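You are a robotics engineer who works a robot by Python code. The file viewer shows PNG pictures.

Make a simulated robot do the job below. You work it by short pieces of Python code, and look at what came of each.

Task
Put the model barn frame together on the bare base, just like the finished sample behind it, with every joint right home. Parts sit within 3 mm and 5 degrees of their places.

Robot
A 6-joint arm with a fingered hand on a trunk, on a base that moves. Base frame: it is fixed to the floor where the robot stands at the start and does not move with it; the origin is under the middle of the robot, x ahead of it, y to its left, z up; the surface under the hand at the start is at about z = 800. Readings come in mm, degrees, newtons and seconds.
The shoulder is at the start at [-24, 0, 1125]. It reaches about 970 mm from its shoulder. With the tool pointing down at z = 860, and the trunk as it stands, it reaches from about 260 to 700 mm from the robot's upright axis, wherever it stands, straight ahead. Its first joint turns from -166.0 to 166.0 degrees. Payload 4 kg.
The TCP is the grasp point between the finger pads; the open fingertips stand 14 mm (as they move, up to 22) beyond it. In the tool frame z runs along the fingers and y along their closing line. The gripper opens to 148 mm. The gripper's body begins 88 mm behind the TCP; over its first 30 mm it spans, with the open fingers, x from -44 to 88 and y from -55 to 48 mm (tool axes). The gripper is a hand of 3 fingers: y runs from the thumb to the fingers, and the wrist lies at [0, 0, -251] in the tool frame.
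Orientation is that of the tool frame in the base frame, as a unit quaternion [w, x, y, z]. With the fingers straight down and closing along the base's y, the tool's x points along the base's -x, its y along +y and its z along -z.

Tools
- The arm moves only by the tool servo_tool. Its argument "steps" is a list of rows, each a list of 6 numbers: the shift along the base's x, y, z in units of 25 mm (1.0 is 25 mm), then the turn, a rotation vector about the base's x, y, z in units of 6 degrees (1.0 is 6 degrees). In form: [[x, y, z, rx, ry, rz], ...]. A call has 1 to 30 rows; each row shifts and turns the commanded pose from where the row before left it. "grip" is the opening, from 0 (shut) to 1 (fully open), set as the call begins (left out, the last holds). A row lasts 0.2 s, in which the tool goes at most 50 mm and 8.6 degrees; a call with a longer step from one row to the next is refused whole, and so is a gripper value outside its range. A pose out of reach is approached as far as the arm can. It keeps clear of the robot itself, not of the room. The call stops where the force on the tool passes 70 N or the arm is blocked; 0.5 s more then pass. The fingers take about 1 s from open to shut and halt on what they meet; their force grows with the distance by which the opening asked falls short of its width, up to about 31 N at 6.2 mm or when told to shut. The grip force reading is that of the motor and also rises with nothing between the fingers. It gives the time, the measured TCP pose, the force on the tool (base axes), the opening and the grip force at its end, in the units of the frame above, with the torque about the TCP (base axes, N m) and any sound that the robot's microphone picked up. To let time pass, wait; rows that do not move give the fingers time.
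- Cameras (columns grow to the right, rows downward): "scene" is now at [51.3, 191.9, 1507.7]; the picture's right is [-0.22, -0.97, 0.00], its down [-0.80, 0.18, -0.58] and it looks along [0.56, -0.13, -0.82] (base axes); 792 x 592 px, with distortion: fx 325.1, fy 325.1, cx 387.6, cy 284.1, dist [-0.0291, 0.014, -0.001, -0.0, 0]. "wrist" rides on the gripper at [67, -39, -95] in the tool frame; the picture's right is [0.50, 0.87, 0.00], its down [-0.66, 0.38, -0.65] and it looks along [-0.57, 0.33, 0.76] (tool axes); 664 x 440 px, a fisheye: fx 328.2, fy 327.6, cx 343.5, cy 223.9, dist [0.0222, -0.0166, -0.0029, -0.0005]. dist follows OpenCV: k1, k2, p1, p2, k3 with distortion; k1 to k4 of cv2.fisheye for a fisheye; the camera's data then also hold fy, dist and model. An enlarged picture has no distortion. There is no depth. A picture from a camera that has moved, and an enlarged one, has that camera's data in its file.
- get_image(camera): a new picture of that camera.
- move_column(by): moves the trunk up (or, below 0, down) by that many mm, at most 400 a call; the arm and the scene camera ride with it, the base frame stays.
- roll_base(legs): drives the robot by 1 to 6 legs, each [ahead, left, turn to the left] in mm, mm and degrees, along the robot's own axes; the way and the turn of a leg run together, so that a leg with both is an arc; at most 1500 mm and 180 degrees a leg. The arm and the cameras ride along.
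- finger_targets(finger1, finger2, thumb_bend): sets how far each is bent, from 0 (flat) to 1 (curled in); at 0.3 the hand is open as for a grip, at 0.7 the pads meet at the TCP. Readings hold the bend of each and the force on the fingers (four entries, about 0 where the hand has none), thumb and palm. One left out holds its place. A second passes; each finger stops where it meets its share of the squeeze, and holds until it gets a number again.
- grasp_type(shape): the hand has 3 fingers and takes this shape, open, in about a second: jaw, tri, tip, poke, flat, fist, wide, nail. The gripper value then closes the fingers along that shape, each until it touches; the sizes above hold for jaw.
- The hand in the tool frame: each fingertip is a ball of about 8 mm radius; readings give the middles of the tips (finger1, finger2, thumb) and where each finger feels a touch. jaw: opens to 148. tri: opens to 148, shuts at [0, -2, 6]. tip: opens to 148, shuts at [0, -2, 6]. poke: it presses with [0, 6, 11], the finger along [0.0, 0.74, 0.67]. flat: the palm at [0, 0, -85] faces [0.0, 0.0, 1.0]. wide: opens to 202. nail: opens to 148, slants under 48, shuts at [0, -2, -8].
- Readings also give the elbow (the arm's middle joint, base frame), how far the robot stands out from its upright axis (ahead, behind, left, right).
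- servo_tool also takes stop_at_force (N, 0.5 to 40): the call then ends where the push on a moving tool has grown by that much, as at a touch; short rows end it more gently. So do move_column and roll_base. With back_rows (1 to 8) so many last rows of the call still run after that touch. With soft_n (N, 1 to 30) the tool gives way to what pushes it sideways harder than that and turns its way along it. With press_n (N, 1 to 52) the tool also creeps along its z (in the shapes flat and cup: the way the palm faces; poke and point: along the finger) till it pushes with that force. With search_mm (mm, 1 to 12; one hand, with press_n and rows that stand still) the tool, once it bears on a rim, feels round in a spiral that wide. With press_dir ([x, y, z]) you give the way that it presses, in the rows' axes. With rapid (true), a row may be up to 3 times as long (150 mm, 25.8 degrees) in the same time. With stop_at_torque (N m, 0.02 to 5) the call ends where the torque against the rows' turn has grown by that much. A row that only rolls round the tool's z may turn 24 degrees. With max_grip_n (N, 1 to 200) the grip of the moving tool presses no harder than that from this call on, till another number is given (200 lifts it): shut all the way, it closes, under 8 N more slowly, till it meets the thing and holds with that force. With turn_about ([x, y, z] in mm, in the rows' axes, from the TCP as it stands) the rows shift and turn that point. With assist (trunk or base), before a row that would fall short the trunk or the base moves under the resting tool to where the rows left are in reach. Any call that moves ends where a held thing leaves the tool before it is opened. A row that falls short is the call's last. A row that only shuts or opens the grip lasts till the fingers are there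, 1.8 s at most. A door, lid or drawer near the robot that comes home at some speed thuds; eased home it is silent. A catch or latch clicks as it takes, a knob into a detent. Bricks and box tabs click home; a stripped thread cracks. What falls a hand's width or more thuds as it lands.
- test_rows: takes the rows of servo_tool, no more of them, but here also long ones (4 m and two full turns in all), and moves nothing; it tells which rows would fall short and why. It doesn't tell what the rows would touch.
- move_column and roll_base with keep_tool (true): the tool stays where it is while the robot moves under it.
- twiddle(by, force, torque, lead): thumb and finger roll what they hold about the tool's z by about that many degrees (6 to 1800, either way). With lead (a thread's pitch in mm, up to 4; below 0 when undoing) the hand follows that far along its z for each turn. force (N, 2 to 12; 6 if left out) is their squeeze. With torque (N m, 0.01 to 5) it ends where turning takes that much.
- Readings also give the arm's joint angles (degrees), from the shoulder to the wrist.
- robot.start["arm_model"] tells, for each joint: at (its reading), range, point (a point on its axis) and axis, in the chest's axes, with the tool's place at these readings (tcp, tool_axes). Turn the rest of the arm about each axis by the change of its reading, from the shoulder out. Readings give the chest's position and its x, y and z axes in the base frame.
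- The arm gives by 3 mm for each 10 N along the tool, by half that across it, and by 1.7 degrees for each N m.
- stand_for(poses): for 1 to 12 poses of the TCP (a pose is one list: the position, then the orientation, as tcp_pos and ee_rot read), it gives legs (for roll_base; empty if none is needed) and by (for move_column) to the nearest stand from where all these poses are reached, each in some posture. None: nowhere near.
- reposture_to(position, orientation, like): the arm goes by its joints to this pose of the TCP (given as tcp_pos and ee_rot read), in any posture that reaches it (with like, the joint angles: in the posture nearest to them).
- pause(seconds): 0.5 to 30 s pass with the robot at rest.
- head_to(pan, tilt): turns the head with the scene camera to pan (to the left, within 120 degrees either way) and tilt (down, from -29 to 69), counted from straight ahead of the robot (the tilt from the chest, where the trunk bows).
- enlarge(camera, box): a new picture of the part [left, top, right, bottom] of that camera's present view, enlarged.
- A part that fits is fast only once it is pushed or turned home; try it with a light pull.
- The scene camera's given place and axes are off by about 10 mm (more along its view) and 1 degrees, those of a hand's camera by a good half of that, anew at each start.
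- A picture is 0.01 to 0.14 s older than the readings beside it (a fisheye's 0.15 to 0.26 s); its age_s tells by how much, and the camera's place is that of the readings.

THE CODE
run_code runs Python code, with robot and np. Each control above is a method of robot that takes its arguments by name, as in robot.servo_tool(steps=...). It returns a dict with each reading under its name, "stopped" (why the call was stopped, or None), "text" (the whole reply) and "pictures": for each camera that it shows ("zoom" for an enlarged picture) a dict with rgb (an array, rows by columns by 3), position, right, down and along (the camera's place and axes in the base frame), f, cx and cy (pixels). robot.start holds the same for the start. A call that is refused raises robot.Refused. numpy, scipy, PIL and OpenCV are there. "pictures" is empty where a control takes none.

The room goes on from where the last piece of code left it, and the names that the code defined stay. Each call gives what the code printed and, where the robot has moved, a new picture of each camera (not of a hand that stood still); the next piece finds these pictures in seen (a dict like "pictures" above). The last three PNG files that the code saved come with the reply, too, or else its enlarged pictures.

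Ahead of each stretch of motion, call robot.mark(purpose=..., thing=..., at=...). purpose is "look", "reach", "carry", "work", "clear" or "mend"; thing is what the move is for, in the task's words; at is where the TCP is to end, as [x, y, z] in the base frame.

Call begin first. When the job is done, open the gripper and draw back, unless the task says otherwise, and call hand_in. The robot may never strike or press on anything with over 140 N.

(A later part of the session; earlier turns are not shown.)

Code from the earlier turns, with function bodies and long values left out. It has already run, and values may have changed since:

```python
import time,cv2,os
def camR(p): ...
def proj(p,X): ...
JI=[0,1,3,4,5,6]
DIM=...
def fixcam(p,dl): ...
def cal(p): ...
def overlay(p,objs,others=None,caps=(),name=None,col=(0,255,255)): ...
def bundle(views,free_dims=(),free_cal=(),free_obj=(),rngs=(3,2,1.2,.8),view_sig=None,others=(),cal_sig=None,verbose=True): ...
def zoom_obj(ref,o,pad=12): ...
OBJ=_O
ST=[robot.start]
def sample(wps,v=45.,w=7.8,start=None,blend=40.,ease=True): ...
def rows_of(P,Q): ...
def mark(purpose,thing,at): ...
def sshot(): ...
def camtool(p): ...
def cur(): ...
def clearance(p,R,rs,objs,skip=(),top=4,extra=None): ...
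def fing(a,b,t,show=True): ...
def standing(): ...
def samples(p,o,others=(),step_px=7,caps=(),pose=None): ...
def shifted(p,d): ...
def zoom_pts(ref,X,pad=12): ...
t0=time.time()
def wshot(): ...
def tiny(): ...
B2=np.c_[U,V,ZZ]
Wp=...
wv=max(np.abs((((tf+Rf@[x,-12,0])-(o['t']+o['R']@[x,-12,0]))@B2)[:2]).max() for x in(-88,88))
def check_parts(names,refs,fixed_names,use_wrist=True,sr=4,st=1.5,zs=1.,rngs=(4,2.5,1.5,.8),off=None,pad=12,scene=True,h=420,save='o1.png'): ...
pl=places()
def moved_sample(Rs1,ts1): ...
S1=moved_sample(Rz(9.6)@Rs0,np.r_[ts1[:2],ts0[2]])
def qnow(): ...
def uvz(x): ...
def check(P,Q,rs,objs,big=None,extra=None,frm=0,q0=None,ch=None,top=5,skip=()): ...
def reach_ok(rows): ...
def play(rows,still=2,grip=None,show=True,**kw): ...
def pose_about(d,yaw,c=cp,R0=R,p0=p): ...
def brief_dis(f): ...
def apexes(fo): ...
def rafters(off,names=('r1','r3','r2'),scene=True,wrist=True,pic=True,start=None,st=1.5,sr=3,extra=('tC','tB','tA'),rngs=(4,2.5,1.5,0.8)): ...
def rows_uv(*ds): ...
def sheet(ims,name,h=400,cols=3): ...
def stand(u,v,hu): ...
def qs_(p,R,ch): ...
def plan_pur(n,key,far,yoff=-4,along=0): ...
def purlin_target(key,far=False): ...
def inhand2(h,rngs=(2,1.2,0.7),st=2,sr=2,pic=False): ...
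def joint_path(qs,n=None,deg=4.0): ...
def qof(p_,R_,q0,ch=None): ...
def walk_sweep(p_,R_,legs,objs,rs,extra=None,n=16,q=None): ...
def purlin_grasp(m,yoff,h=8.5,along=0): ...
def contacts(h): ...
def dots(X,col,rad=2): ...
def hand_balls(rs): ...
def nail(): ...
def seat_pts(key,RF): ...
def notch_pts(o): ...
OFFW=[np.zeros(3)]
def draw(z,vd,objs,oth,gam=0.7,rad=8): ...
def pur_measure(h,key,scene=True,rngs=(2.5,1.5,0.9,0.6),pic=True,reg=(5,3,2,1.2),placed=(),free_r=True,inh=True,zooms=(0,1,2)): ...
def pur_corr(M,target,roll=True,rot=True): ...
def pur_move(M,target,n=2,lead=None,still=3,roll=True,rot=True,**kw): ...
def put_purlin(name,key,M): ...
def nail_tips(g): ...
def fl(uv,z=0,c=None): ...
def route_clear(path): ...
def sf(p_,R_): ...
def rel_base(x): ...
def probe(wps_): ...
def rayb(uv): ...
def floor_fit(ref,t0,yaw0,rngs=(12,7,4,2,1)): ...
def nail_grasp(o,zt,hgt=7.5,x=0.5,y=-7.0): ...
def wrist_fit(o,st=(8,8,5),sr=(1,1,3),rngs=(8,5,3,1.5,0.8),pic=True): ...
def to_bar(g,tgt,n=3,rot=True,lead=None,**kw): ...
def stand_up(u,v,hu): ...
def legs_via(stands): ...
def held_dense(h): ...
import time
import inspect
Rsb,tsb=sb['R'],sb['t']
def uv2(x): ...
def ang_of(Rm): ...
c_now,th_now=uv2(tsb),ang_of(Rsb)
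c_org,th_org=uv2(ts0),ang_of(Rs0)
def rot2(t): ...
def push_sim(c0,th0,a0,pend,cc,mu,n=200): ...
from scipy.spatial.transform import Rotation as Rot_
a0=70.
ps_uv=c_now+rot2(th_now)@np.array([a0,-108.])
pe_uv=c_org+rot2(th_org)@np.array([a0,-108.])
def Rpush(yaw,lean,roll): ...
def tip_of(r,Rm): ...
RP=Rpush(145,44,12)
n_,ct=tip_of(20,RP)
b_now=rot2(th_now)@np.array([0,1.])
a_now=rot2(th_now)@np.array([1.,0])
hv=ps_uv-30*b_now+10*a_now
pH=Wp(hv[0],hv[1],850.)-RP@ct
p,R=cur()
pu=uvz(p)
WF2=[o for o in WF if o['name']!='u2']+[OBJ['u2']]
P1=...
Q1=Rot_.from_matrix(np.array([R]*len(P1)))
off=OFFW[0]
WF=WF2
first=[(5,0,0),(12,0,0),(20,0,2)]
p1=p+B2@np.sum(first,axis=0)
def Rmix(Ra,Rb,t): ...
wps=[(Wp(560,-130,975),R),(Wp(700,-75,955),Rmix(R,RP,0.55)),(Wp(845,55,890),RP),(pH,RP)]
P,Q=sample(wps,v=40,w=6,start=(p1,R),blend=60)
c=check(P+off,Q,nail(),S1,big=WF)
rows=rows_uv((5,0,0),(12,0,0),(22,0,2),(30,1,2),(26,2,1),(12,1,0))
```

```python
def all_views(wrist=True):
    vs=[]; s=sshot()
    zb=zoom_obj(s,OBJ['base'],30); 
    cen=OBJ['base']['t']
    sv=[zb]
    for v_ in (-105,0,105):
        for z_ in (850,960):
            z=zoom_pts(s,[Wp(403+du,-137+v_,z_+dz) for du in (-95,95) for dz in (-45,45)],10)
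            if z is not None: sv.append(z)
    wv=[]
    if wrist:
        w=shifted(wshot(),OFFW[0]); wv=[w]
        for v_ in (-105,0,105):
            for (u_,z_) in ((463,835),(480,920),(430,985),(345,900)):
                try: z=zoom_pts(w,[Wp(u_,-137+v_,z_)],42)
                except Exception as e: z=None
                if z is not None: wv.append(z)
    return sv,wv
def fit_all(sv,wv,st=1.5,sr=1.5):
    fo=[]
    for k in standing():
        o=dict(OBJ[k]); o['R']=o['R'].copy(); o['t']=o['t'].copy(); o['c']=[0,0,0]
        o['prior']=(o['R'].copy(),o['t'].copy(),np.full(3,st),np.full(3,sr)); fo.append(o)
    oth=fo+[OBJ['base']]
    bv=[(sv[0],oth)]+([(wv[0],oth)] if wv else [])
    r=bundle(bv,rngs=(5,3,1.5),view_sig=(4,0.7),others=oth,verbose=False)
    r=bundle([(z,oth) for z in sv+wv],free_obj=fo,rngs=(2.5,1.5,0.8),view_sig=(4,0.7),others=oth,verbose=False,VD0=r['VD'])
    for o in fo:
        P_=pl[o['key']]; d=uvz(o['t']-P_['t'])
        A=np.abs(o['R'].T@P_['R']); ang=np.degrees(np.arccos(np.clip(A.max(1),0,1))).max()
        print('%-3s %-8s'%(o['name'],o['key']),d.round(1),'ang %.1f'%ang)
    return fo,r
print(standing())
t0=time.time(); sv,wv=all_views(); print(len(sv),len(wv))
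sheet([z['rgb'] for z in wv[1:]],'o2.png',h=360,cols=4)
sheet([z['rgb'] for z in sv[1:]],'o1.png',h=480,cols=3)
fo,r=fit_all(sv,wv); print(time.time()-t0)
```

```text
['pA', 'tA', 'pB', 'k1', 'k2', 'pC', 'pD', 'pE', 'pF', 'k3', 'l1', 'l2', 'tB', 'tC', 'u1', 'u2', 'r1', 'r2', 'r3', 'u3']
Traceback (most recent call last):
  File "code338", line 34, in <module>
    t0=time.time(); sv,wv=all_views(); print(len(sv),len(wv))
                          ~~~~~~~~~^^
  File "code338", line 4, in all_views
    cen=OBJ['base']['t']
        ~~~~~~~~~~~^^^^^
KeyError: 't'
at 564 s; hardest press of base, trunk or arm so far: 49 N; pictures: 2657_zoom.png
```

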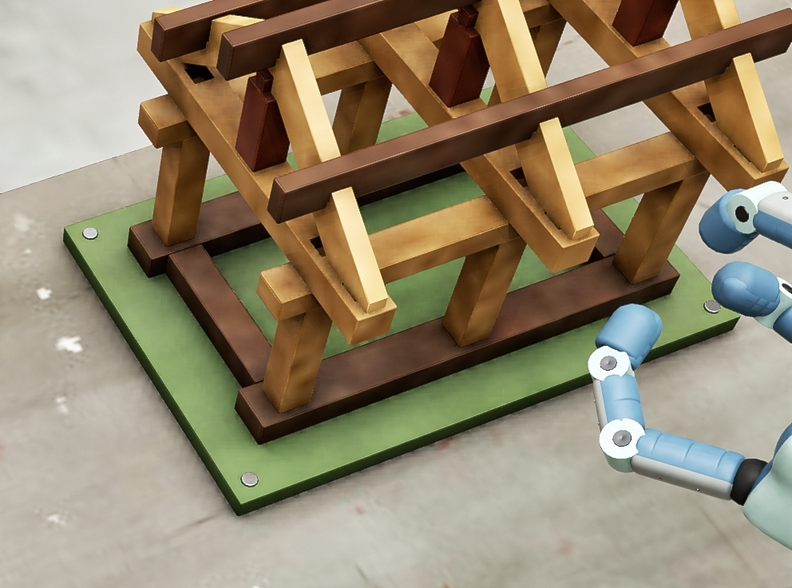

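```python
def all_views(wrist=True):
    s=sshot()
    sv=[zoom_obj(s,OBJ['base'],30)]
    for v_ in (-105,0,105):
        for z_ in (850,960):
            z=zoom_pts(s,[Wp(403+du,-137+v_,z_+dz) for du in (-95,95) for dz in (-45,45)],10)
            if z is not None: sv.append(z)
    wv=[]
    if wrist:
        w=shifted(wshot(),OFFW[0]); wv=[w]
        for v_ in (-105,0,105):
            for (u_,z_) in ((463,835),(480,920),(430,985),(345,900)):
                try: z=zoom_pts(w,[Wp(u_,-137+v_,z_)],42)
                except Exception as e: z=None
                if z is not None: wv.append(z)
    return sv,wv
t0=time.time(); sv,wv=all_views(); print(len(sv),len(wv))
sheet([z['rgb'] for z in wv[1:]],'o2.png',h=360,cols=4)
sheet([z['rgb'] for z in sv[1:]],'o1.png',h=480,cols=3)
fo,r=fit_all(sv,wv); print(time.time()-t0)
```

```text
7 13
pA  postFL   [ 0.6 -0.7  1.8] ang 0.4
tA  tieR     [0.8 0.1 1.5] ang 0.3
pB  postNL   [ 0.4 -0.1  1.7] ang 3.9
k1  kingL    [ 0.6 -0.2  2.4] ang 0.8
k2  kingR    [0.4 0.  2.1] ang 1.1
pC  postFR   [ 0.4 -0.1  1.5] ang 1.0
pD  postFM   [-1.   1.3 -0.6] ang 1.3
pE  postNM   [ 0.1 -0.1  1.5] ang 1.6
pF  postNR   [ 0.5 -0.1  2.1] ang 0.3
k3  kingM    [0.4 0.1 2.2] ang 0.8
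l1  plateF   [ 0.2 -0.2  0.8] ang 0.9
l2  plateN   [ 0.2 -0.3  0.8] ang 0.9
tB  tieM     [ 0.9 -0.1  1.6] ang 0.1
tC  tieL     [ 0.9 -0.3  1.7] ang 0.3
u1  purlinN  [0.7 0.8 1.7] ang 3.3
u2  purlinF  [ 1.  -0.1  2.4] ang 1.4
r1  rafterL  [ 1.1 -0.5  2.4] ang 0.4
r2  rafterR  [0.7 0.1 2.3] ang 0.4
r3  rafterM  [0.8 0.2 2.2] ang 0.1
u3  purlinC  [0.8 0.2 2.3] ang 1.5
432.8048446178436
at 564 s; hardest press of base, trunk or arm so far: 49 N; pictures: o2.png, o1.png
```

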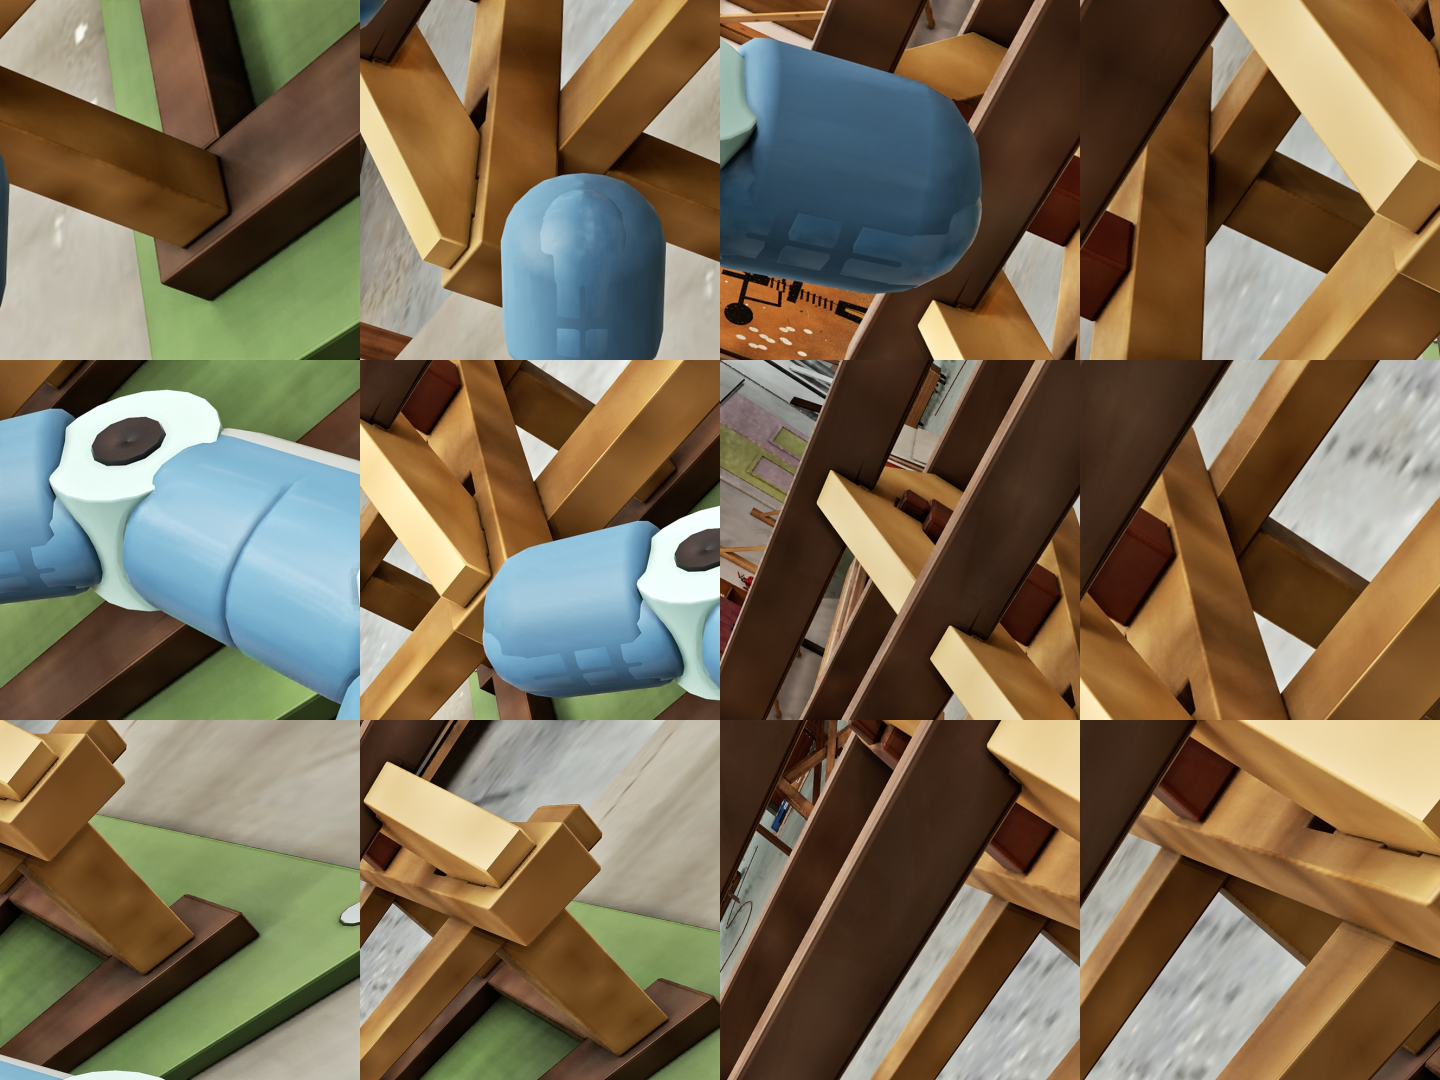

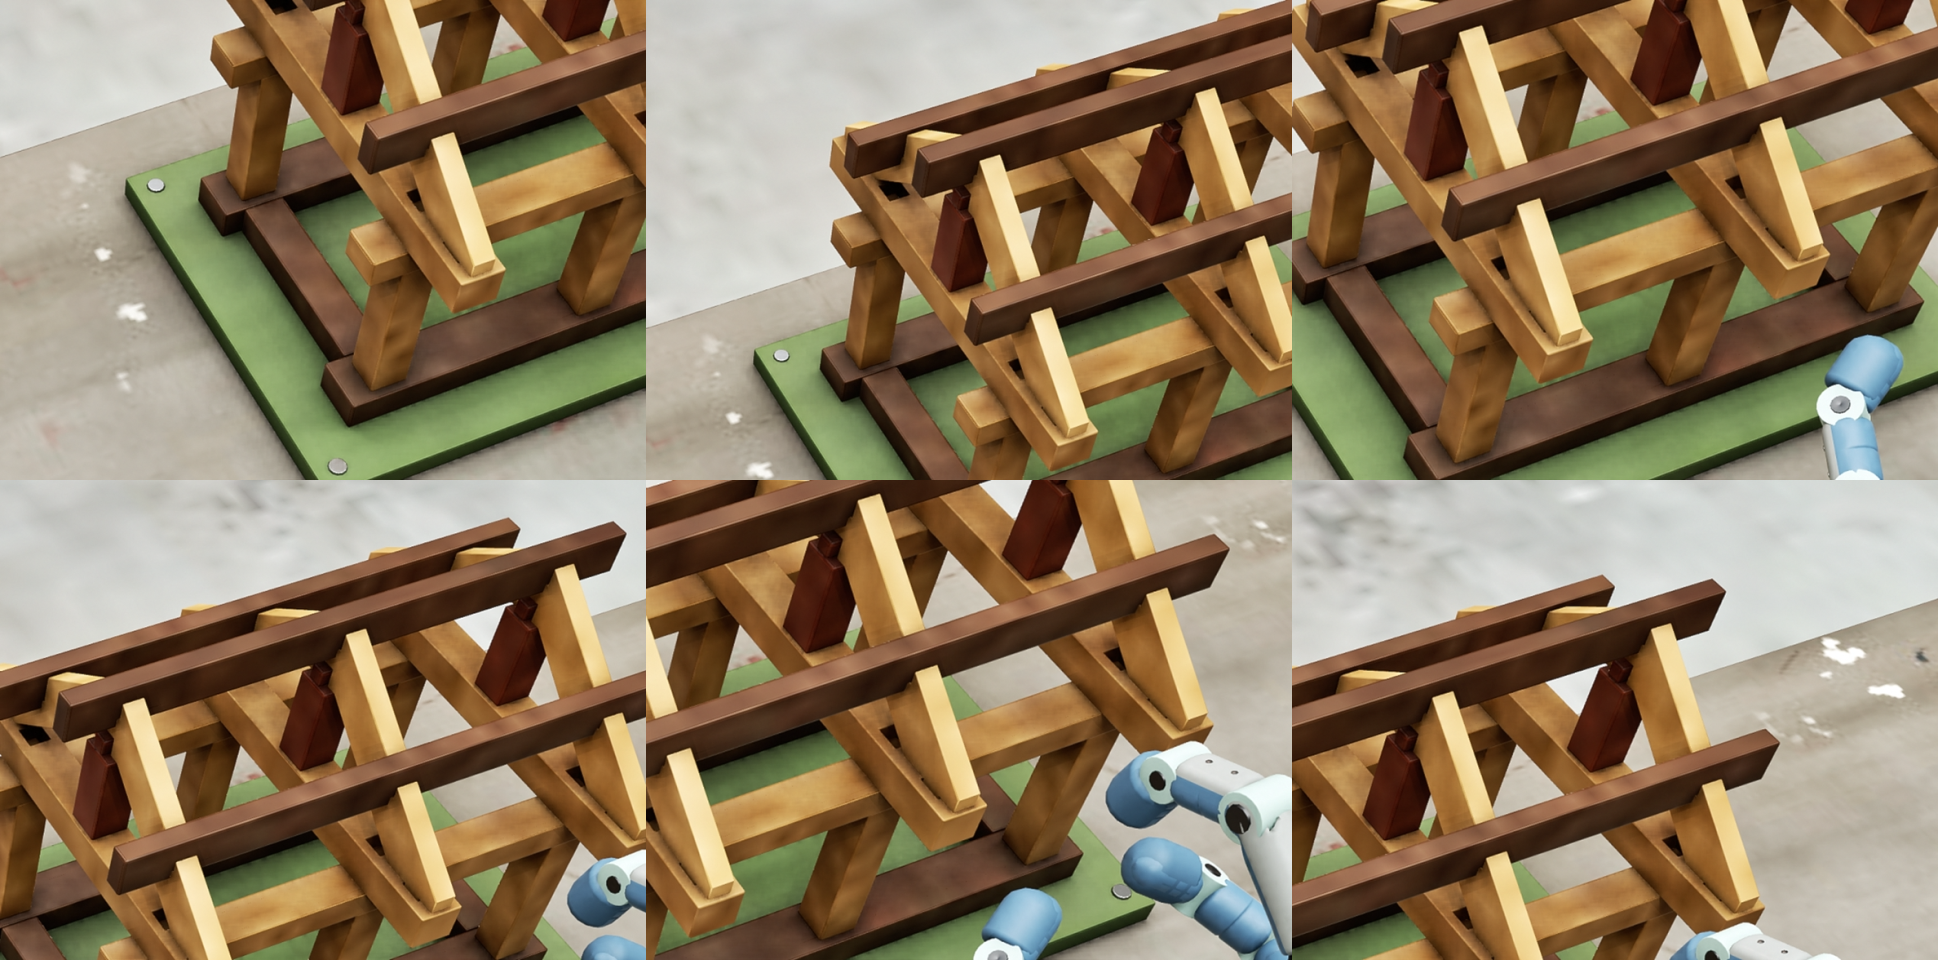

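```python
import itertools
SYM=[np.array(m) for m in [np.eye(3)[:,list(pm)]*np.array(sg) for pm in itertools.permutations(range(3)) for sg in itertools.product((1,-1),repeat=3)] if np.linalg.det(m)>0]
def rv_of(Ro,Rp):
    best=min((Rot_.from_matrix(Ro@S_@Rp.T) for S_ in SYM),key=lambda r:r.magnitude())
    return np.degrees(best.as_rotvec())@B2
for o in fo:
    P_=pl[o['key']]; O=OBJ[o['name']]
    print('%-3s %-8s'%(o['name'],o['key']),'old',uvz(O['t']-P_['t']).round(1),rv_of(O['R'],P_['R']).round(1),' new',uvz(o['t']-P_['t']).round(1),rv_of(o['R'],P_['R']).round(1))
print({k:np.round(v,2) for k,v in r['VD'].items()})
tiny()
```

```text
pA  postFL   old [ 0.6 -0.1  0. ] [ 0.  -0.3 -0.1]  new [ 0.6 -0.7  1.8] [ 0.  -0.3 -0.4]
tA  tieR     old [-0.2 -0.2  0.6] [-0.1 -0.9  0.1]  new [0.8 0.1 1.5] [-0.2 -0.  -0.3]
pB  postNL   old [ 0.2  0.2 -0. ] [-0.  -0.1  0. ]  new [ 0.4 -0.1  1.7] [ 0.9  0.8 -3.8]
k1  kingL    old [-0.2  0.4  0.4] [-0.1  0.1 -0. ]  new [ 0.6 -0.2  2.4] [0.2 0.8 0.1]
k2  kingR    old [0.3 0.1 0.5] [-0.1  0.  -0.1]  new [0.4 0.  2.1] [-0.1  0.6  0.9]
pC  postFR   old [0.  0.3 0. ] [0. 0. 0.]  new [ 0.4 -0.1  1.5] [ 0.3 -0.2  1. ]
pD  postFM   old [0.4 0.1 0. ] [-0.  -0.2 -0.8]  new [-1.   1.3 -0.6] [-0.1 -0.1 -1.3]
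pE  postNM   old [0.5 0.2 0. ] [-0.1 -0.2 -0.3]  new [ 0.1 -0.1  1.5] [ 0.1  0.1 -1.6]
pF  postNR   old [-0.   0.3  0. ] [0. 0. 0.]  new [ 0.5 -0.1  2.1] [ 0.  -0.1  0.3]
k3  kingM    old [0.3 0.1 0. ] [0.  0.  0.1]  new [0.4 0.1 2.2] [0.  0.7 0.4]
l1  plateF   old [0.1 0.  0.3] [-0.2  0.  -0.1]  new [ 0.2 -0.2  0.8] [ 0.3  0.9 -0.2]
l2  plateN   old [0.4 0.5 0.1] [-0.  -0.3 -0. ]  new [ 0.2 -0.3  0.8] [0.1 0.9 0.1]
tB  tieM     old [-0.2 -0.7  0.4] [ 0.3 -0.8  0.1]  new [ 0.9 -0.1  1.6] [ 0.1  0.  -0.1]
tC  tieL     old [ 0.  -0.4 -0. ] [-0.4 -0.2 -0.2]  new [ 0.9 -0.3  1.7] [ 0.2  0.1 -0.2]
u1  purlinN  old [0.8 0.1 0.6] [-0.1  0.1 -0. ]  new [0.7 0.8 1.7] [ 0.1 -3.3 -0.1]
u2  purlinF  old [ 0.7 -0.2  1.5] [-0.4  0.3  0.3]  new [ 1.  -0.1  2.4] [ 0.   1.3 -0. ]
r1  rafterL  old [ 0.4 -0.6  0.8] [-0.   0.4 -0.3]  new [ 1.1 -0.5  2.4] [ 0.2  0.2 -0.3]
r2  rafterR  old [ 1.  -0.1  1.5] [-0.3  0.  -0.3]  new [0.7 0.1 2.3] [ 0.1  0.2 -0.3]
r3  rafterM  old [0.5 0.  0.9] [-0.1  0.1  0. ]  new [0.8 0.2 2.2] [ 0.   0.1 -0.1]
u3  purlinC  old [1.2 0.1 1. ] [-0.2  1.8  0.2]  new [0.8 0.2 2.3] [ 0.1  1.5 -0.1]
{448: array([-3.71, -0.74,  0.38,  0.04, -0.02,  0.02]), 449: array([-1.52, -4.36,  3.85, -0.07, -0.04, -0.08])}
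at 564 s; hardest press of base, trunk or arm so far: 49 N; pictures: o1.png
```

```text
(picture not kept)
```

```python
def upright(z,X):
    q=cal(z); u=proj(q,np.array([X,X+np.array([0,0,10.])])); d=u[1]-u[0]
    ang=np.degrees(np.arctan2(d[0],-d[1])); im=z['rgb']; h,w_=im.shape[:2]
    Mx=cv2.getRotationMatrix2D((float(u[0][0]),float(u[0][1])),ang,1.0); Mx[:,2]+=np.array([250,250])-u[0]
    return cv2.warpAffine(np.ascontiguousarray(im),Mx,(500,500),flags=cv2.INTER_CUBIC)
def gam(im,g=0.7): return (255*(im/255.)**g).astype(np.uint8)
print({k:np.round(uvz(pl[k]['t']),1).tolist() for k in pl})
print({k:round(float(DIM[k]),1) for k in ('pw','pL','pt','ps','pl','kL','kg','kt','ks','tw','th','hh','pitch')})
w=shifted(wshot(),OFFW[0]); ims=[]
for v_ in (-242,-137,-32):
    for (u_,z_) in ((492,939),(468,921),(470,905),(410,939)):
        X=Wp(u_,v_,z_); z=zoom_pts(w,[X],22)
        if z is not None: ims.append(gam(upright(z,X)))
sheet(ims,'o1.png',h=450,cols=4)
```

```text
{'postFR': [463.2, -242.4, 828.0], 'postFM': [463.2, -137.1, 828.0], 'postFL': [463.2, -31.8, 828.0], 'plateF': [463.2, -137.1, 914.7], 'purlinF': [458.0, -137.1, 973.3], 'postNR': [342.8, -242.4, 828.0], 'postNM': [342.8, -137.1, 828.0], 'postNL': [342.8, -31.8, 828.0], 'plateN': [342.8, -137.1, 914.7], 'purlinN': [348.0, -137.1, 973.3], 'purlinC': [403.0, -137.1, 1008.3], 'tieR': [403.0, -242.4, 930.1], 'kingR': [403.0, -242.4, 938.6], 'rafterR': [403.0, -242.4, 938.6], 'tieM': [403.0, -137.1, 930.1], 'kingM': [403.0, -137.1, 938.6], 'rafterM': [403.0, -137.1, 938.6], 'tieL': [403.0, -31.8, 930.1], 'kingL': [403.0, -31.8, 938.6], 'rafterL': [403.0, -31.8, 938.6]}
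{'pw': 17.4, 'pL': 79.8, 'pt': 9.1, 'ps': 12.8, 'pl': 24.9, 'kL': 43.8, 'kg': 7.9, 'kt': 6.9, 'ks': 12.8, 'tw': 19.7, 'th': 17.1, 'hh': 11.3, 'pitch': 105.3}
at 564 s; hardest press of base, trunk or arm so far: 49 N; pictures: o1.png
```

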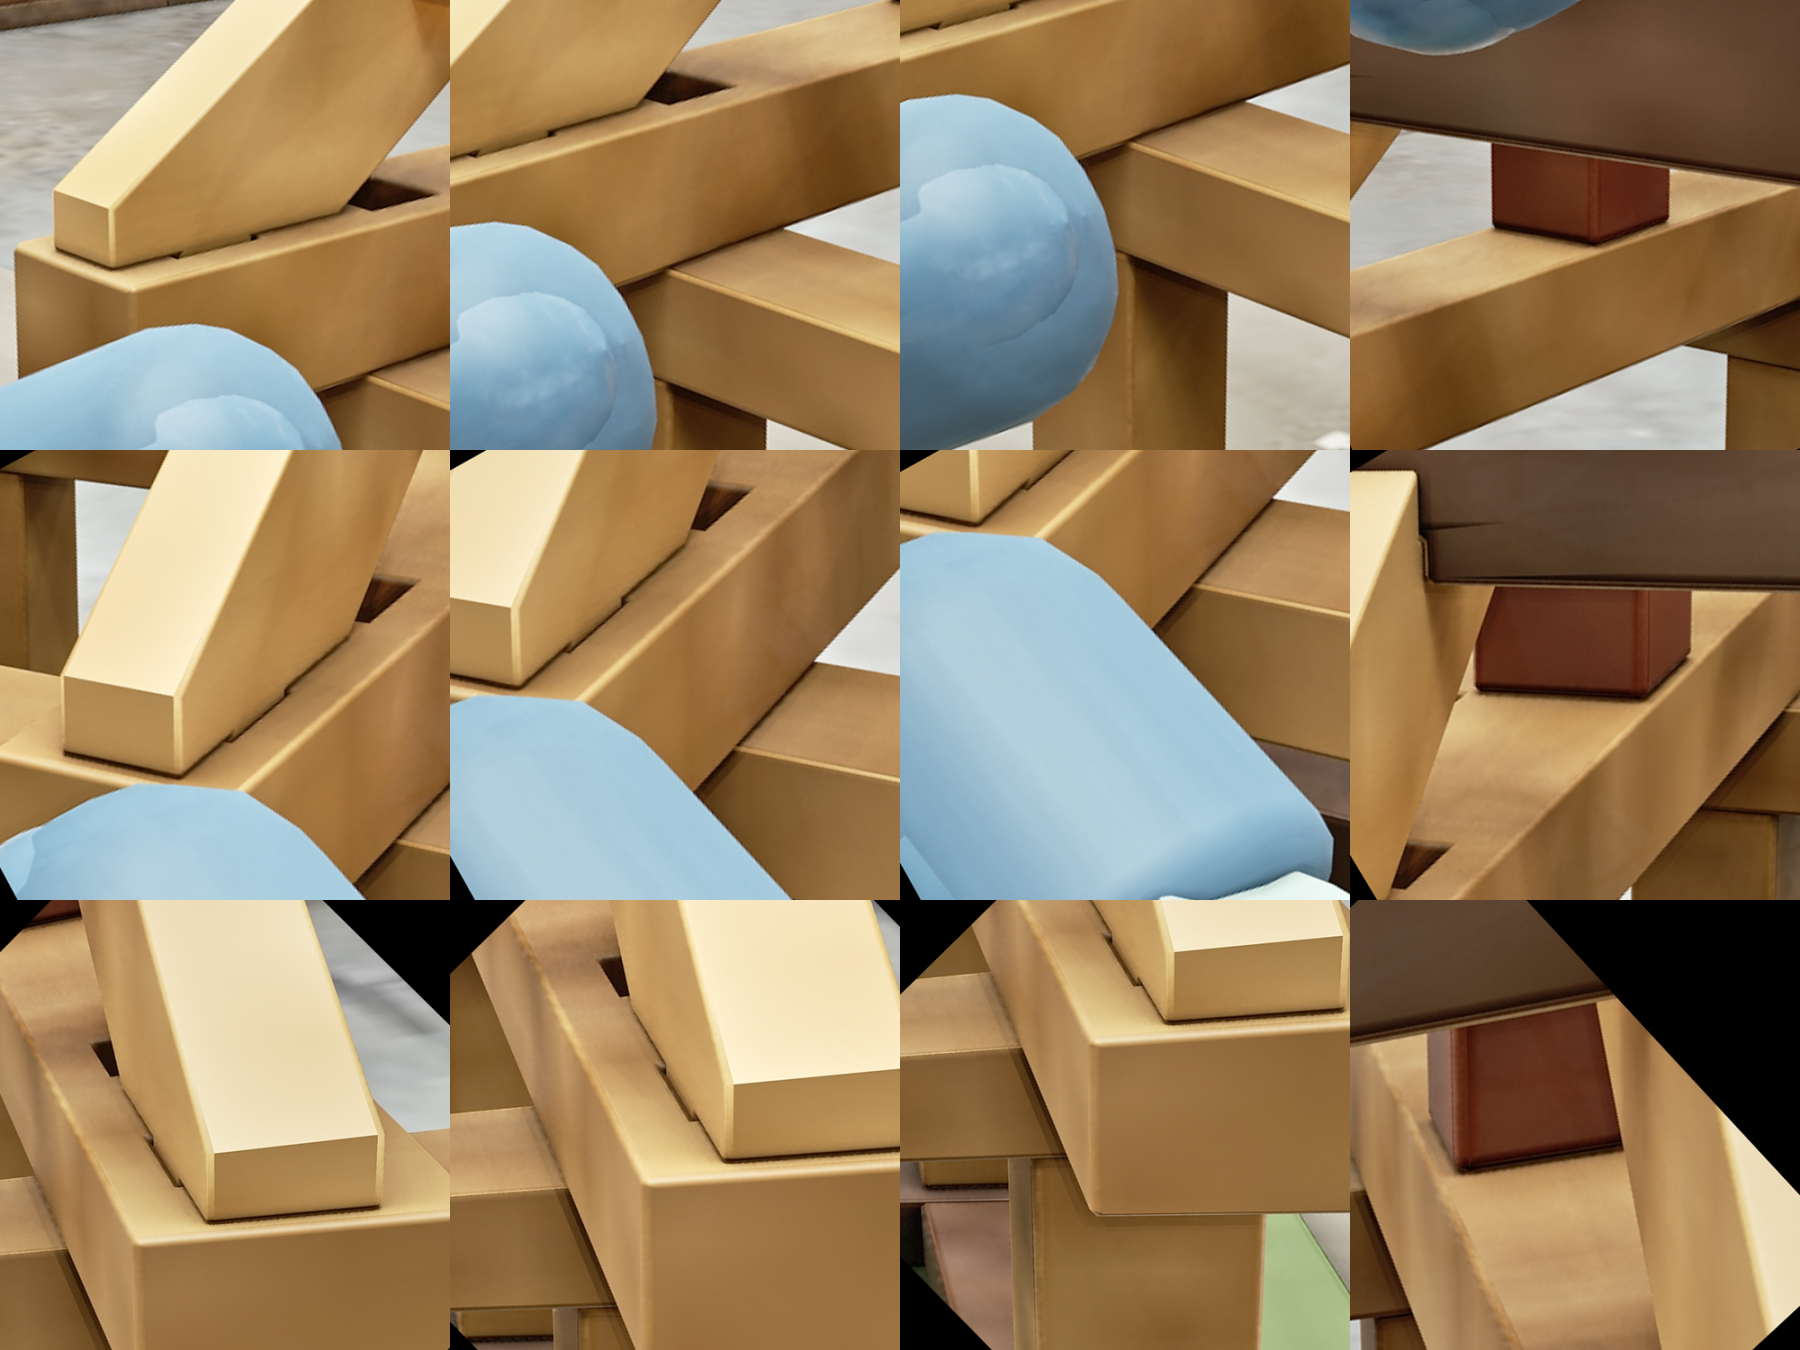

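```python
w_barn=w
p,R=cur()
wps=[(Wp(700,-75,955),Rmix(R,RP,0.55)),(Wp(845,55,890),RP),(pH,RP)]
P,Q=sample(wps,v=40,w=6,start=(p,R),blend=60)
rows=rows_of(P,Q); off=OFFW[0]
c=check(P+off,Q,nail(),WF+S1,big=S1)
if c['hand']>18 and c['arm']>60 and reach_ok(rows):
    mark('mend','finished sample',pH)
    play(rows,still=1,max_grip_n=200)
tiny()
```

```text
n 16 ikerr 0.00 q end [ 49.  44. 108. 107.  37.  47.] min [ 18.  32. 108. 107.  37.   8.] max [ 49.  48. 134. 132.  86.  47.] maxstep 5.8
 hand [('StieL', (21.9, 'thm', 15)), ('SrafterL', (27.4, 'thm', 15)), ('SplateF', (31.1, 'thd', 15)), ('StieM', (31.7, 'thd', 13)), ('table', (34.7, 'f1d', 15))]
 arm [('StieR', (153.3, 0)), ('SrafterL', (166.1, 15))]
 test_rows: every row is in reach
fingertips at the last pose, as now be
  at [865.2 122.6 864.2] F [ 0.3 -0.2 -0.3] ff [0.0, 0.1, 0.0, 0.0, 0.0, 0.0] q [ 49.  44. 108. 106.  37.  49.]
at 568 s; hardest press of base, trunk or arm so far: 49 N; pictures: scene, wrist, o1.png
```

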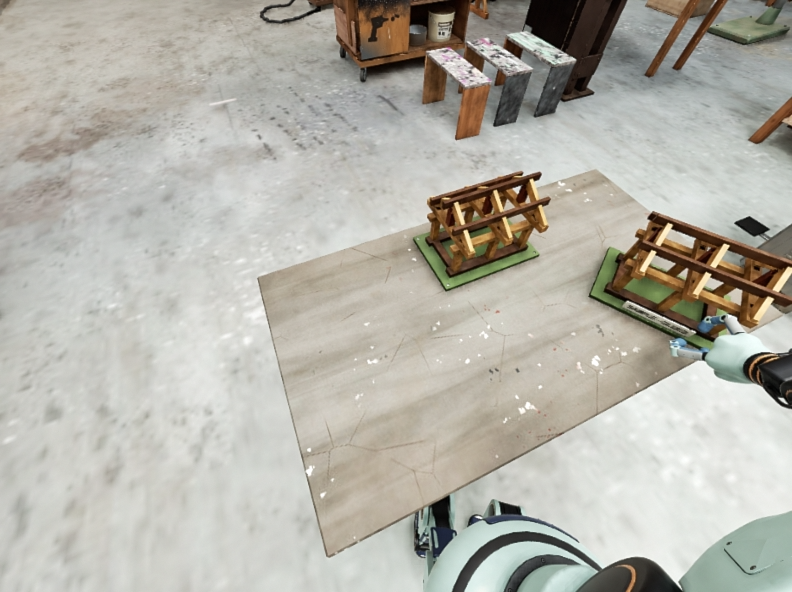

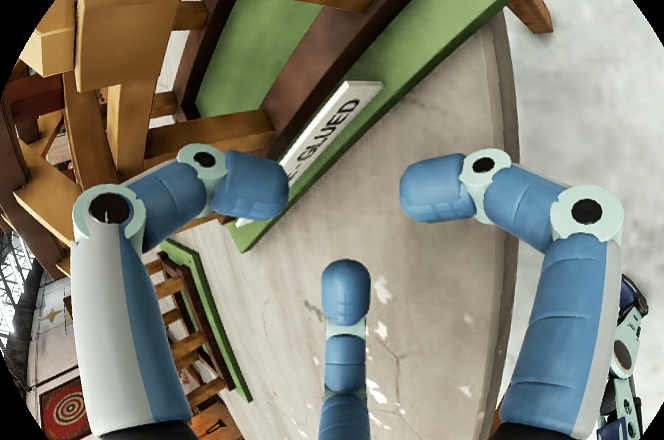

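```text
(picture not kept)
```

```python
def fit_sample(Rg,tg,st=6,sr=2,rngs=(6,4,2.5,1.5,0.8),wrist=True):
    Sm=moved_sample(Rg,tg); b=[o for o in Sm if o['name']=='Sbase'][0]
    b['R']=b['R'].copy(); b['t']=b['t'].copy(); b['c']=[0,0,0]
    b['prior']=(b['R'].copy(),b['t'].copy(),np.array([st,st,0.1]),np.array([0.05,0.05,sr]))
    s=sshot(); zb=zoom_obj(s,OBJ['base'],30); zs=zoom_obj(s,b,25)
    oth=Sm+WF
    r=bundle([(zb,[OBJ['base'],OBJ['l1'],OBJ['u2'],OBJ['u3']])],rngs=(6,4,2.5,1.5),view_sig=(5,0.5),others=oth,verbose=False)
    vs=[(zb,[OBJ['base'],OBJ['l1'],OBJ['u2'],OBJ['u3']]),(zs,[b])]
    r=bundle(vs,free_obj=[b],rngs=rngs,view_sig=(5,0.5),others=oth,verbose=False,VD0=r['VD'])
    cc,th=uv2(b['t']),ang_of(b['R'])
    print('sample',cc.round(1),round(np.degrees(th),1),' from its first place',(cc-c_org).round(1),round(np.degrees(th-th_org),1))
    Sm=moved_sample(b['R'],b['t']); ims=[]
    ims.append(overlay(fixcam(cal(zs),r['VD'][zs['vid']]),Sm,others=Sm)) if False else None
    out=dict(R=b['R'],t=b['t'],Sm=Sm,VD=r['VD'],zs=zs)
    def draw(z,VD):
        q=fixcam(cal(z),VD[z['vid']]); im=np.ascontiguousarray(z['rgb']).copy()
        for o in Sm:
            for u in samples(q,o,Sm,step_px=8,caps=z['caps'])[2]:
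                cv2.circle(im,(int(round(u[0]*8)),int(round(u[1]*8))),8,(0,255,255),-1,cv2.LINE_AA,3)
        return im
    ims=[draw(zs,r['VD'])]
    if wrist:
        w0=wshot(); p0,R0=camtool(w0); w=shifted(w0,OFFW[0])
        r2=bundle([(w,Sm)],rngs=(8,5,3,1.5),view_sig=(5,0.4),others=oth,verbose=False)
        wc=fixcam(cal(w),r2['VD'][w['vid']]); Rw=camR(wc).T@camR(cal(w))
        pw=wc['position']+Rw@(p0+OFFW[0]-cal(w)['position']); out['off']=pw-p0
        print('hand offset by the wrist camera',uvz(pw-p0).round(1),r2['VD'][w['vid']].round(2))
        ims.append(draw(w,r2['VD']))
    sheet(ims,'o1.png',h=560,cols=2)
    return out
FS=fit_sample(Rsb,tsb)
```

```text
sample [738.4 209.3] 31.7  from its first place [ 91.6 -31.7] 9.6
hand offset by the wrist camera [-5.3 -1.9 -3.4] [-2.56 -3.38  4.81 -0.67 -0.4   0.01]
at 568 s; hardest press of base, trunk or arm so far: 49 N; pictures: o1.png
```

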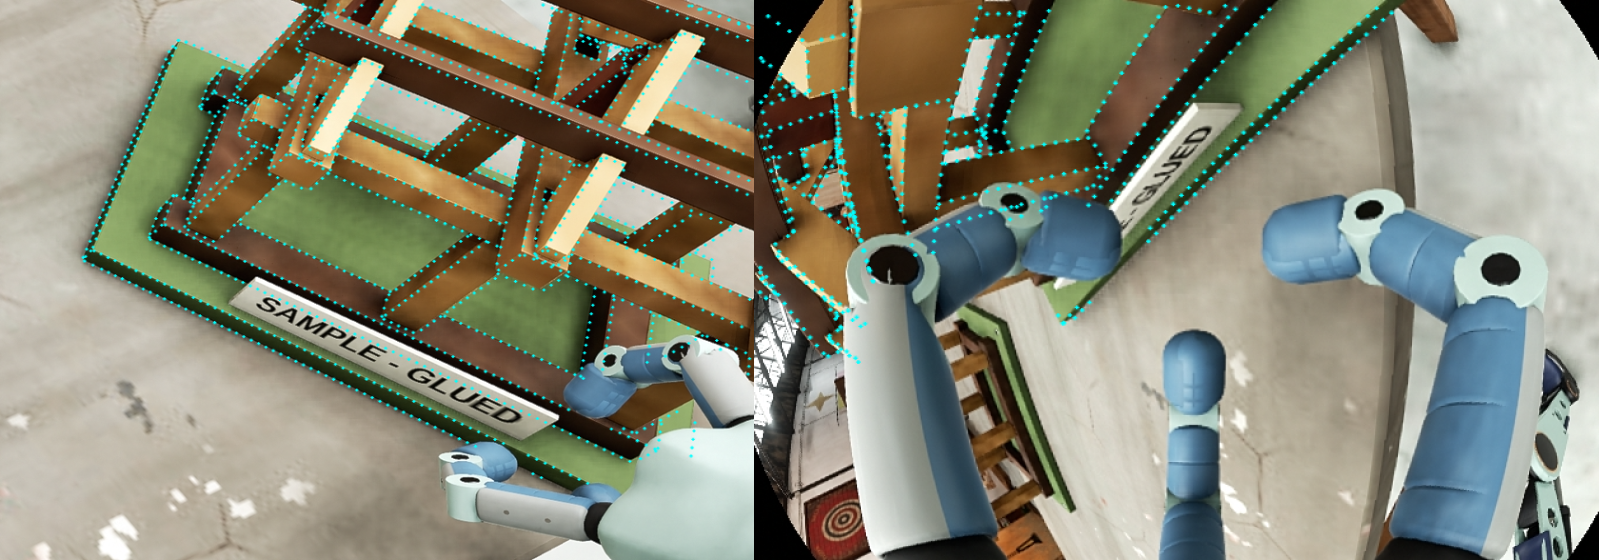

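```python
S1=FS['Sm']; Rsb,tsb=FS['R'],FS['t']; c_now,th_now=uv2(tsb),ang_of(Rsb); offP=FS['off']
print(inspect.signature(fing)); brief_dis(fing)
fing(0.63,0.63,0.65)
print({k:ST[0].get(k) for k in ('grip_width','fingertips','bend','finger forces','force')})
tiny()
```

```text
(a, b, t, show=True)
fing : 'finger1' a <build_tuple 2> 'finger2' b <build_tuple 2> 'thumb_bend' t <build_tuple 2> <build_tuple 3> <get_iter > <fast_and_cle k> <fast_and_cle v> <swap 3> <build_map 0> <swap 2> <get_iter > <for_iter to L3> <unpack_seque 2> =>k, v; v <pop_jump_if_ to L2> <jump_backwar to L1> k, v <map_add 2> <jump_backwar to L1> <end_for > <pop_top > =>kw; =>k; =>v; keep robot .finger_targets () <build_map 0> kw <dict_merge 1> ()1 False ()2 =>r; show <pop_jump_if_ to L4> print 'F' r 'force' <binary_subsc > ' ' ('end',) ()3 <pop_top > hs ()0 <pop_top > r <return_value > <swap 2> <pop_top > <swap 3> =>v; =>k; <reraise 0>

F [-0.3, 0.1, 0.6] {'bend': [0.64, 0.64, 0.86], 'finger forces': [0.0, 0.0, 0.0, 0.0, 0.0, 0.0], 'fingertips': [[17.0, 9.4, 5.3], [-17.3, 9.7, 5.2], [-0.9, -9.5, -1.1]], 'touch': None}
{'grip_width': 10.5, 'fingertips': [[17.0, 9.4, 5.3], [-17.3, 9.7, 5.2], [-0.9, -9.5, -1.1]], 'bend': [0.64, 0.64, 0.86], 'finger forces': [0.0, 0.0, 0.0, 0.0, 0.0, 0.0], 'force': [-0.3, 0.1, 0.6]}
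at 569 s; hardest press of base, trunk or arm so far: 49 N; pictures: scene, wrist, o1.png
```

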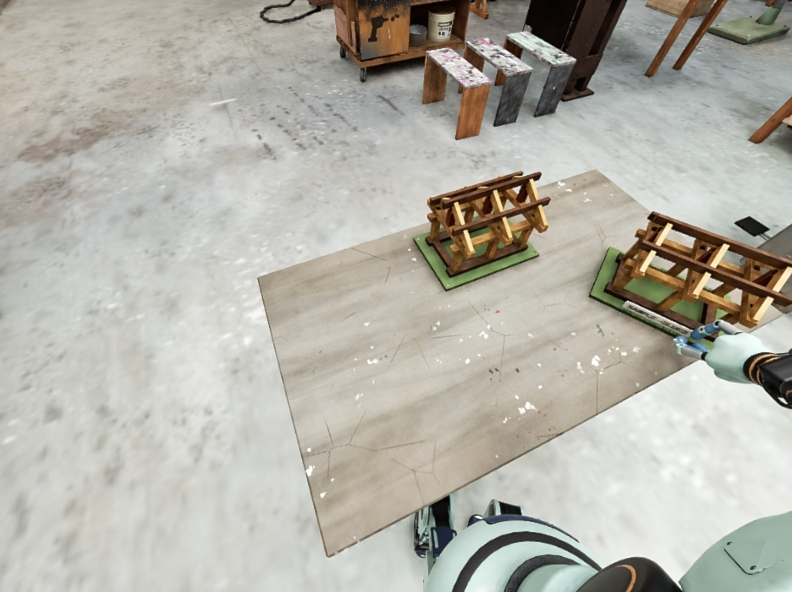

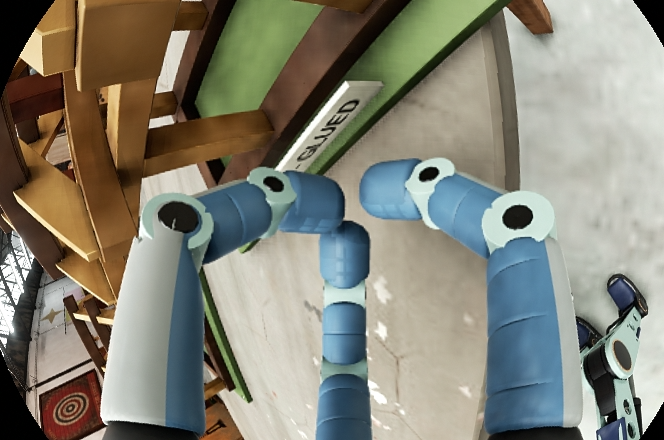

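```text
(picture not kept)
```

```python
ct=np.array(ST[0]['fingertips'][0]); 
ps_uv=c_now+rot2(th_now)@np.array([a0,-108.]); dpush=(pe_uv-ps_uv); Lp=np.linalg.norm(dpush); dpush/=Lp
print(ps_uv.round(1),pe_uv.round(1),round(Lp,1))
for t in ST[0]['fingertips']:
    d=RP@(np.array(t)-ct); print(np.round(rot2(-th_now)@uv2(d),1),round(d[2],1))
pre=ps_uv-14*dpush
pP=Wp(pre[0],pre[1],812.5)-RP@ct-offP
p,R=cur()
P,Q=sample([(pP+np.array([0,0,12.])-B2@np.r_[dpush,0]*6,RP),(pP,RP)],v=16,w=5,start=(p,R),blend=10)
rows=rows_of(P,Q); print(np.round([uvz(x) for x in P],0).tolist())
c=check(P+offP,Q,[20,20,12],S1,big=S1)
for i in (len(P)-1,): print(clearance(P[i]+offP,RP,[20,20,12],S1,skip=('f1tip','f1d'),top=5))
if c['hand']>2.5 and reach_ok(rows):
    mark('mend','finished sample',pP); play(rows,still=2,stop_at_force=4)
    FS2=fit_sample(Rsb,tsb,st=2,sr=1,rngs=(3,1.5,0.8))
else: tiny()
```

```text
[854.8 154.3] [752.3 167.4] 103.2
[0. 0.] 0.0
[-32.9  -8.8] 4.8
[-17.    5.2] 20.0
[[865.0, 122.0, 864.0], [866.0, 127.0, 860.0], [866.0, 134.0, 852.0], [866.0, 143.0, 840.0], [863.0, 145.0, 832.0], [861.0, 146.0, 829.0]]
n 6 ikerr 0.00 q end [ 48.  50. 101. 108.  36.  48.] min [ 48.  44. 101. 107.  36.  48.] max [ 49.  50. 108. 108.  37.  49.] maxstep 2.3
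 hand [('table', (2.4, 'f1tip', 5)), ('Sbase', (8.4, 'f1tip', 5)), ('StieL', (14.3, 'thm', 3)), ('SrafterL', (25.4, 'thm', 3)), ('SplateF', (27.7, 'thm', 5))]
 arm [('SrafterL', (128.6, 5))]
[('table', (6.9, 'f1m')), ('Sbase', (9.2, 'thtip')), ('StieL', (20.7, 'thp')), ('SplateF', (27.7, 'thm')), ('SrafterL', (32.0, 'thp'))]
at 569 s; hardest press of base, trunk or arm so far: 49 N; pictures: o1.png
```

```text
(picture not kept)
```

```python
if reach_ok(rows):
    mark('mend','finished sample',pP); play(rows,still=2,stop_at_force=4)
    print(ST[0]['fingertips'])
    FS2=fit_sample(Rsb,tsb,st=2,sr=1,rngs=(3,1.5,0.8))
    p,R=cur(); print('tip',uvz(p+FS2['off']+R@np.array(ST[0]['fingertips'][0])).round(1))
```

```text
test_rows: every row is in reach
fingertips at the last pose, as now be
  at [861.3 145.2 829.5] F [ 0.1  0.  -0.2] ff [0.0, 0.0, 0.0, 0.0, 0.0, 0.1] q [ 48.  50. 101. 106.  37.  49.]
[[18.7, 9.5, 6.5], [-18.4, 10.5, 5.8], [0.1, -16.9, 5.9]]
sample [738.7 209.4] 31.7  from its first place [ 91.9 -31.6] 9.6
hand offset by the wrist camera [-3.2 -3.3 -2.5] [-2.45 -0.99  3.18 -0.41  0.08 -0.01]
tip [871.5 152.4 813.2]
at 571 s; hardest press of base, trunk or arm so far: 49 N; pictures: scene, wrist, o1.png
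```

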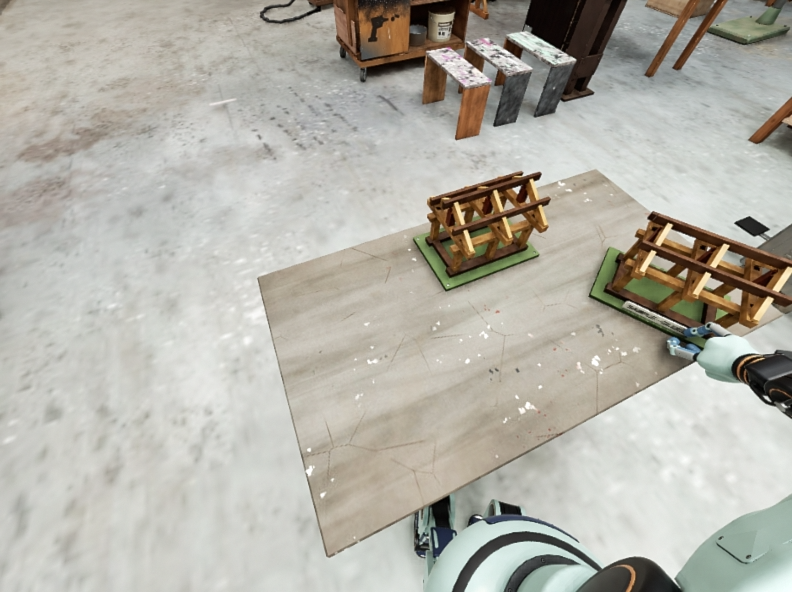

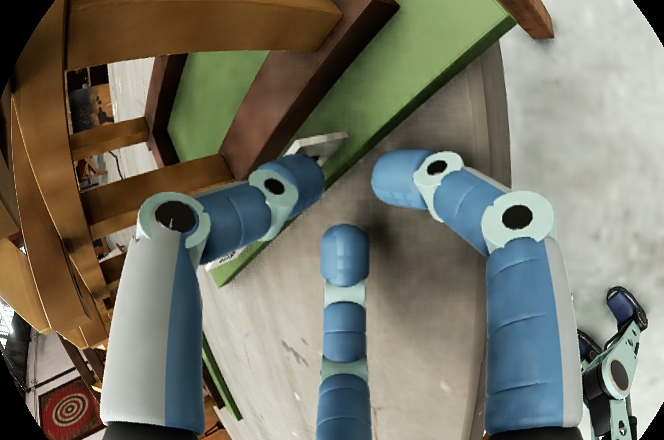

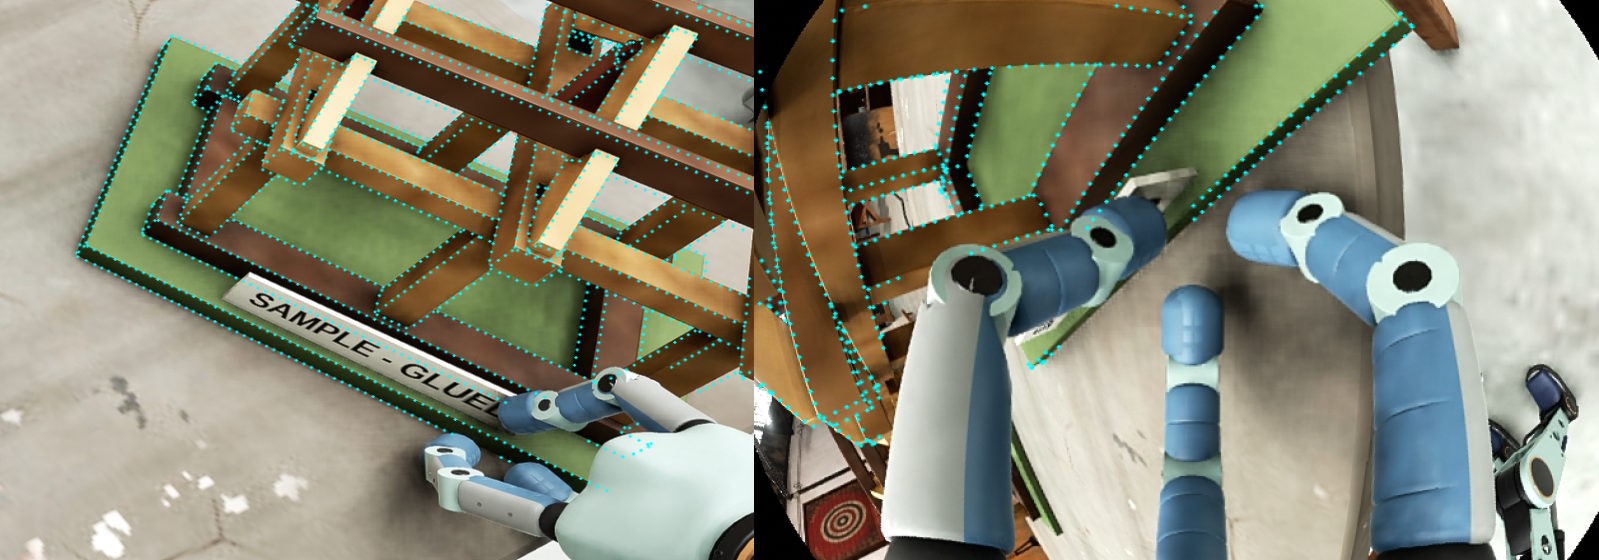

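```python
offP=FS2['off']; p,R=cur(); tip=uvz(p+offP+R@np.array(ST[0]['fingertips'][0]))
d1=ps_uv-tip[:2]
rows=rows_uv((d1[0]*0.45,d1[1]*0.45,-1.3),(d1[0]*0.55,d1[1]*0.55,-0.7),*[(dpush[0]*10,dpush[1]*10,0)]*6)
mark('mend','finished sample',p+B2@np.r_[d1+60*dpush,-2])
if reach_ok(rows): play(rows,still=1,stop_at_force=18)
print({k:ST[0].get(k) for k in ('stopped','fingertips','touch','finger forces','force')})
p,R=cur(); tip=uvz(p+offP+R@np.array(ST[0]['fingertips'][0])); print('tip',tip.round(1))
cg,tg,_,_=push_sim(c_now,th_now,a0,tip[:2],95,1.0)
def Rs_of(th): return Rot_.from_euler('z',th-th_now).as_matrix()@Rsb
FS3=fit_sample(Rs_of(tg),Wp(cg[0],cg[1],tsb[2]),st=12,sr=5,rngs=(12,8,5,3,1.5,0.8))
print('guess',cg.round(1),np.degrees(tg))
```

```text
test_rows: every row is in reach
fingertips at the last pose, as now be
  at [784.3 156.2 825.6] F [-0.  -0.1  0.6] ff [0.0, 0.0, 0.1, 0.0, 0.0, 0.0] q [ 41.  52.  95. 109.  32.  54.]
{'stopped': None, 'fingertips': [[18.7, 9.5, 6.5], [-18.4, 10.5, 5.8], [0.1, -16.9, 5.9]], 'touch': None, 'finger forces': [0.0, 0.0, 0.1, 0.0, 0.0, 0.0], 'force': [0.0, -0.1, 0.6]}
tip [794.5 163.4 809.2]
sample [687.3 227.8] 31.3  from its first place [ 40.5 -13.2] 9.2
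hand offset by the wrist camera [13.4  1.1 -1. ] [  8.47  -0.6  -10.27   0.7   -0.13   1.45]
guess [683.  228.5] 26.497944905970456
at 575 s; hardest press of base, trunk or arm so far: 49 N; pictures: scene, wrist, o1.png
```

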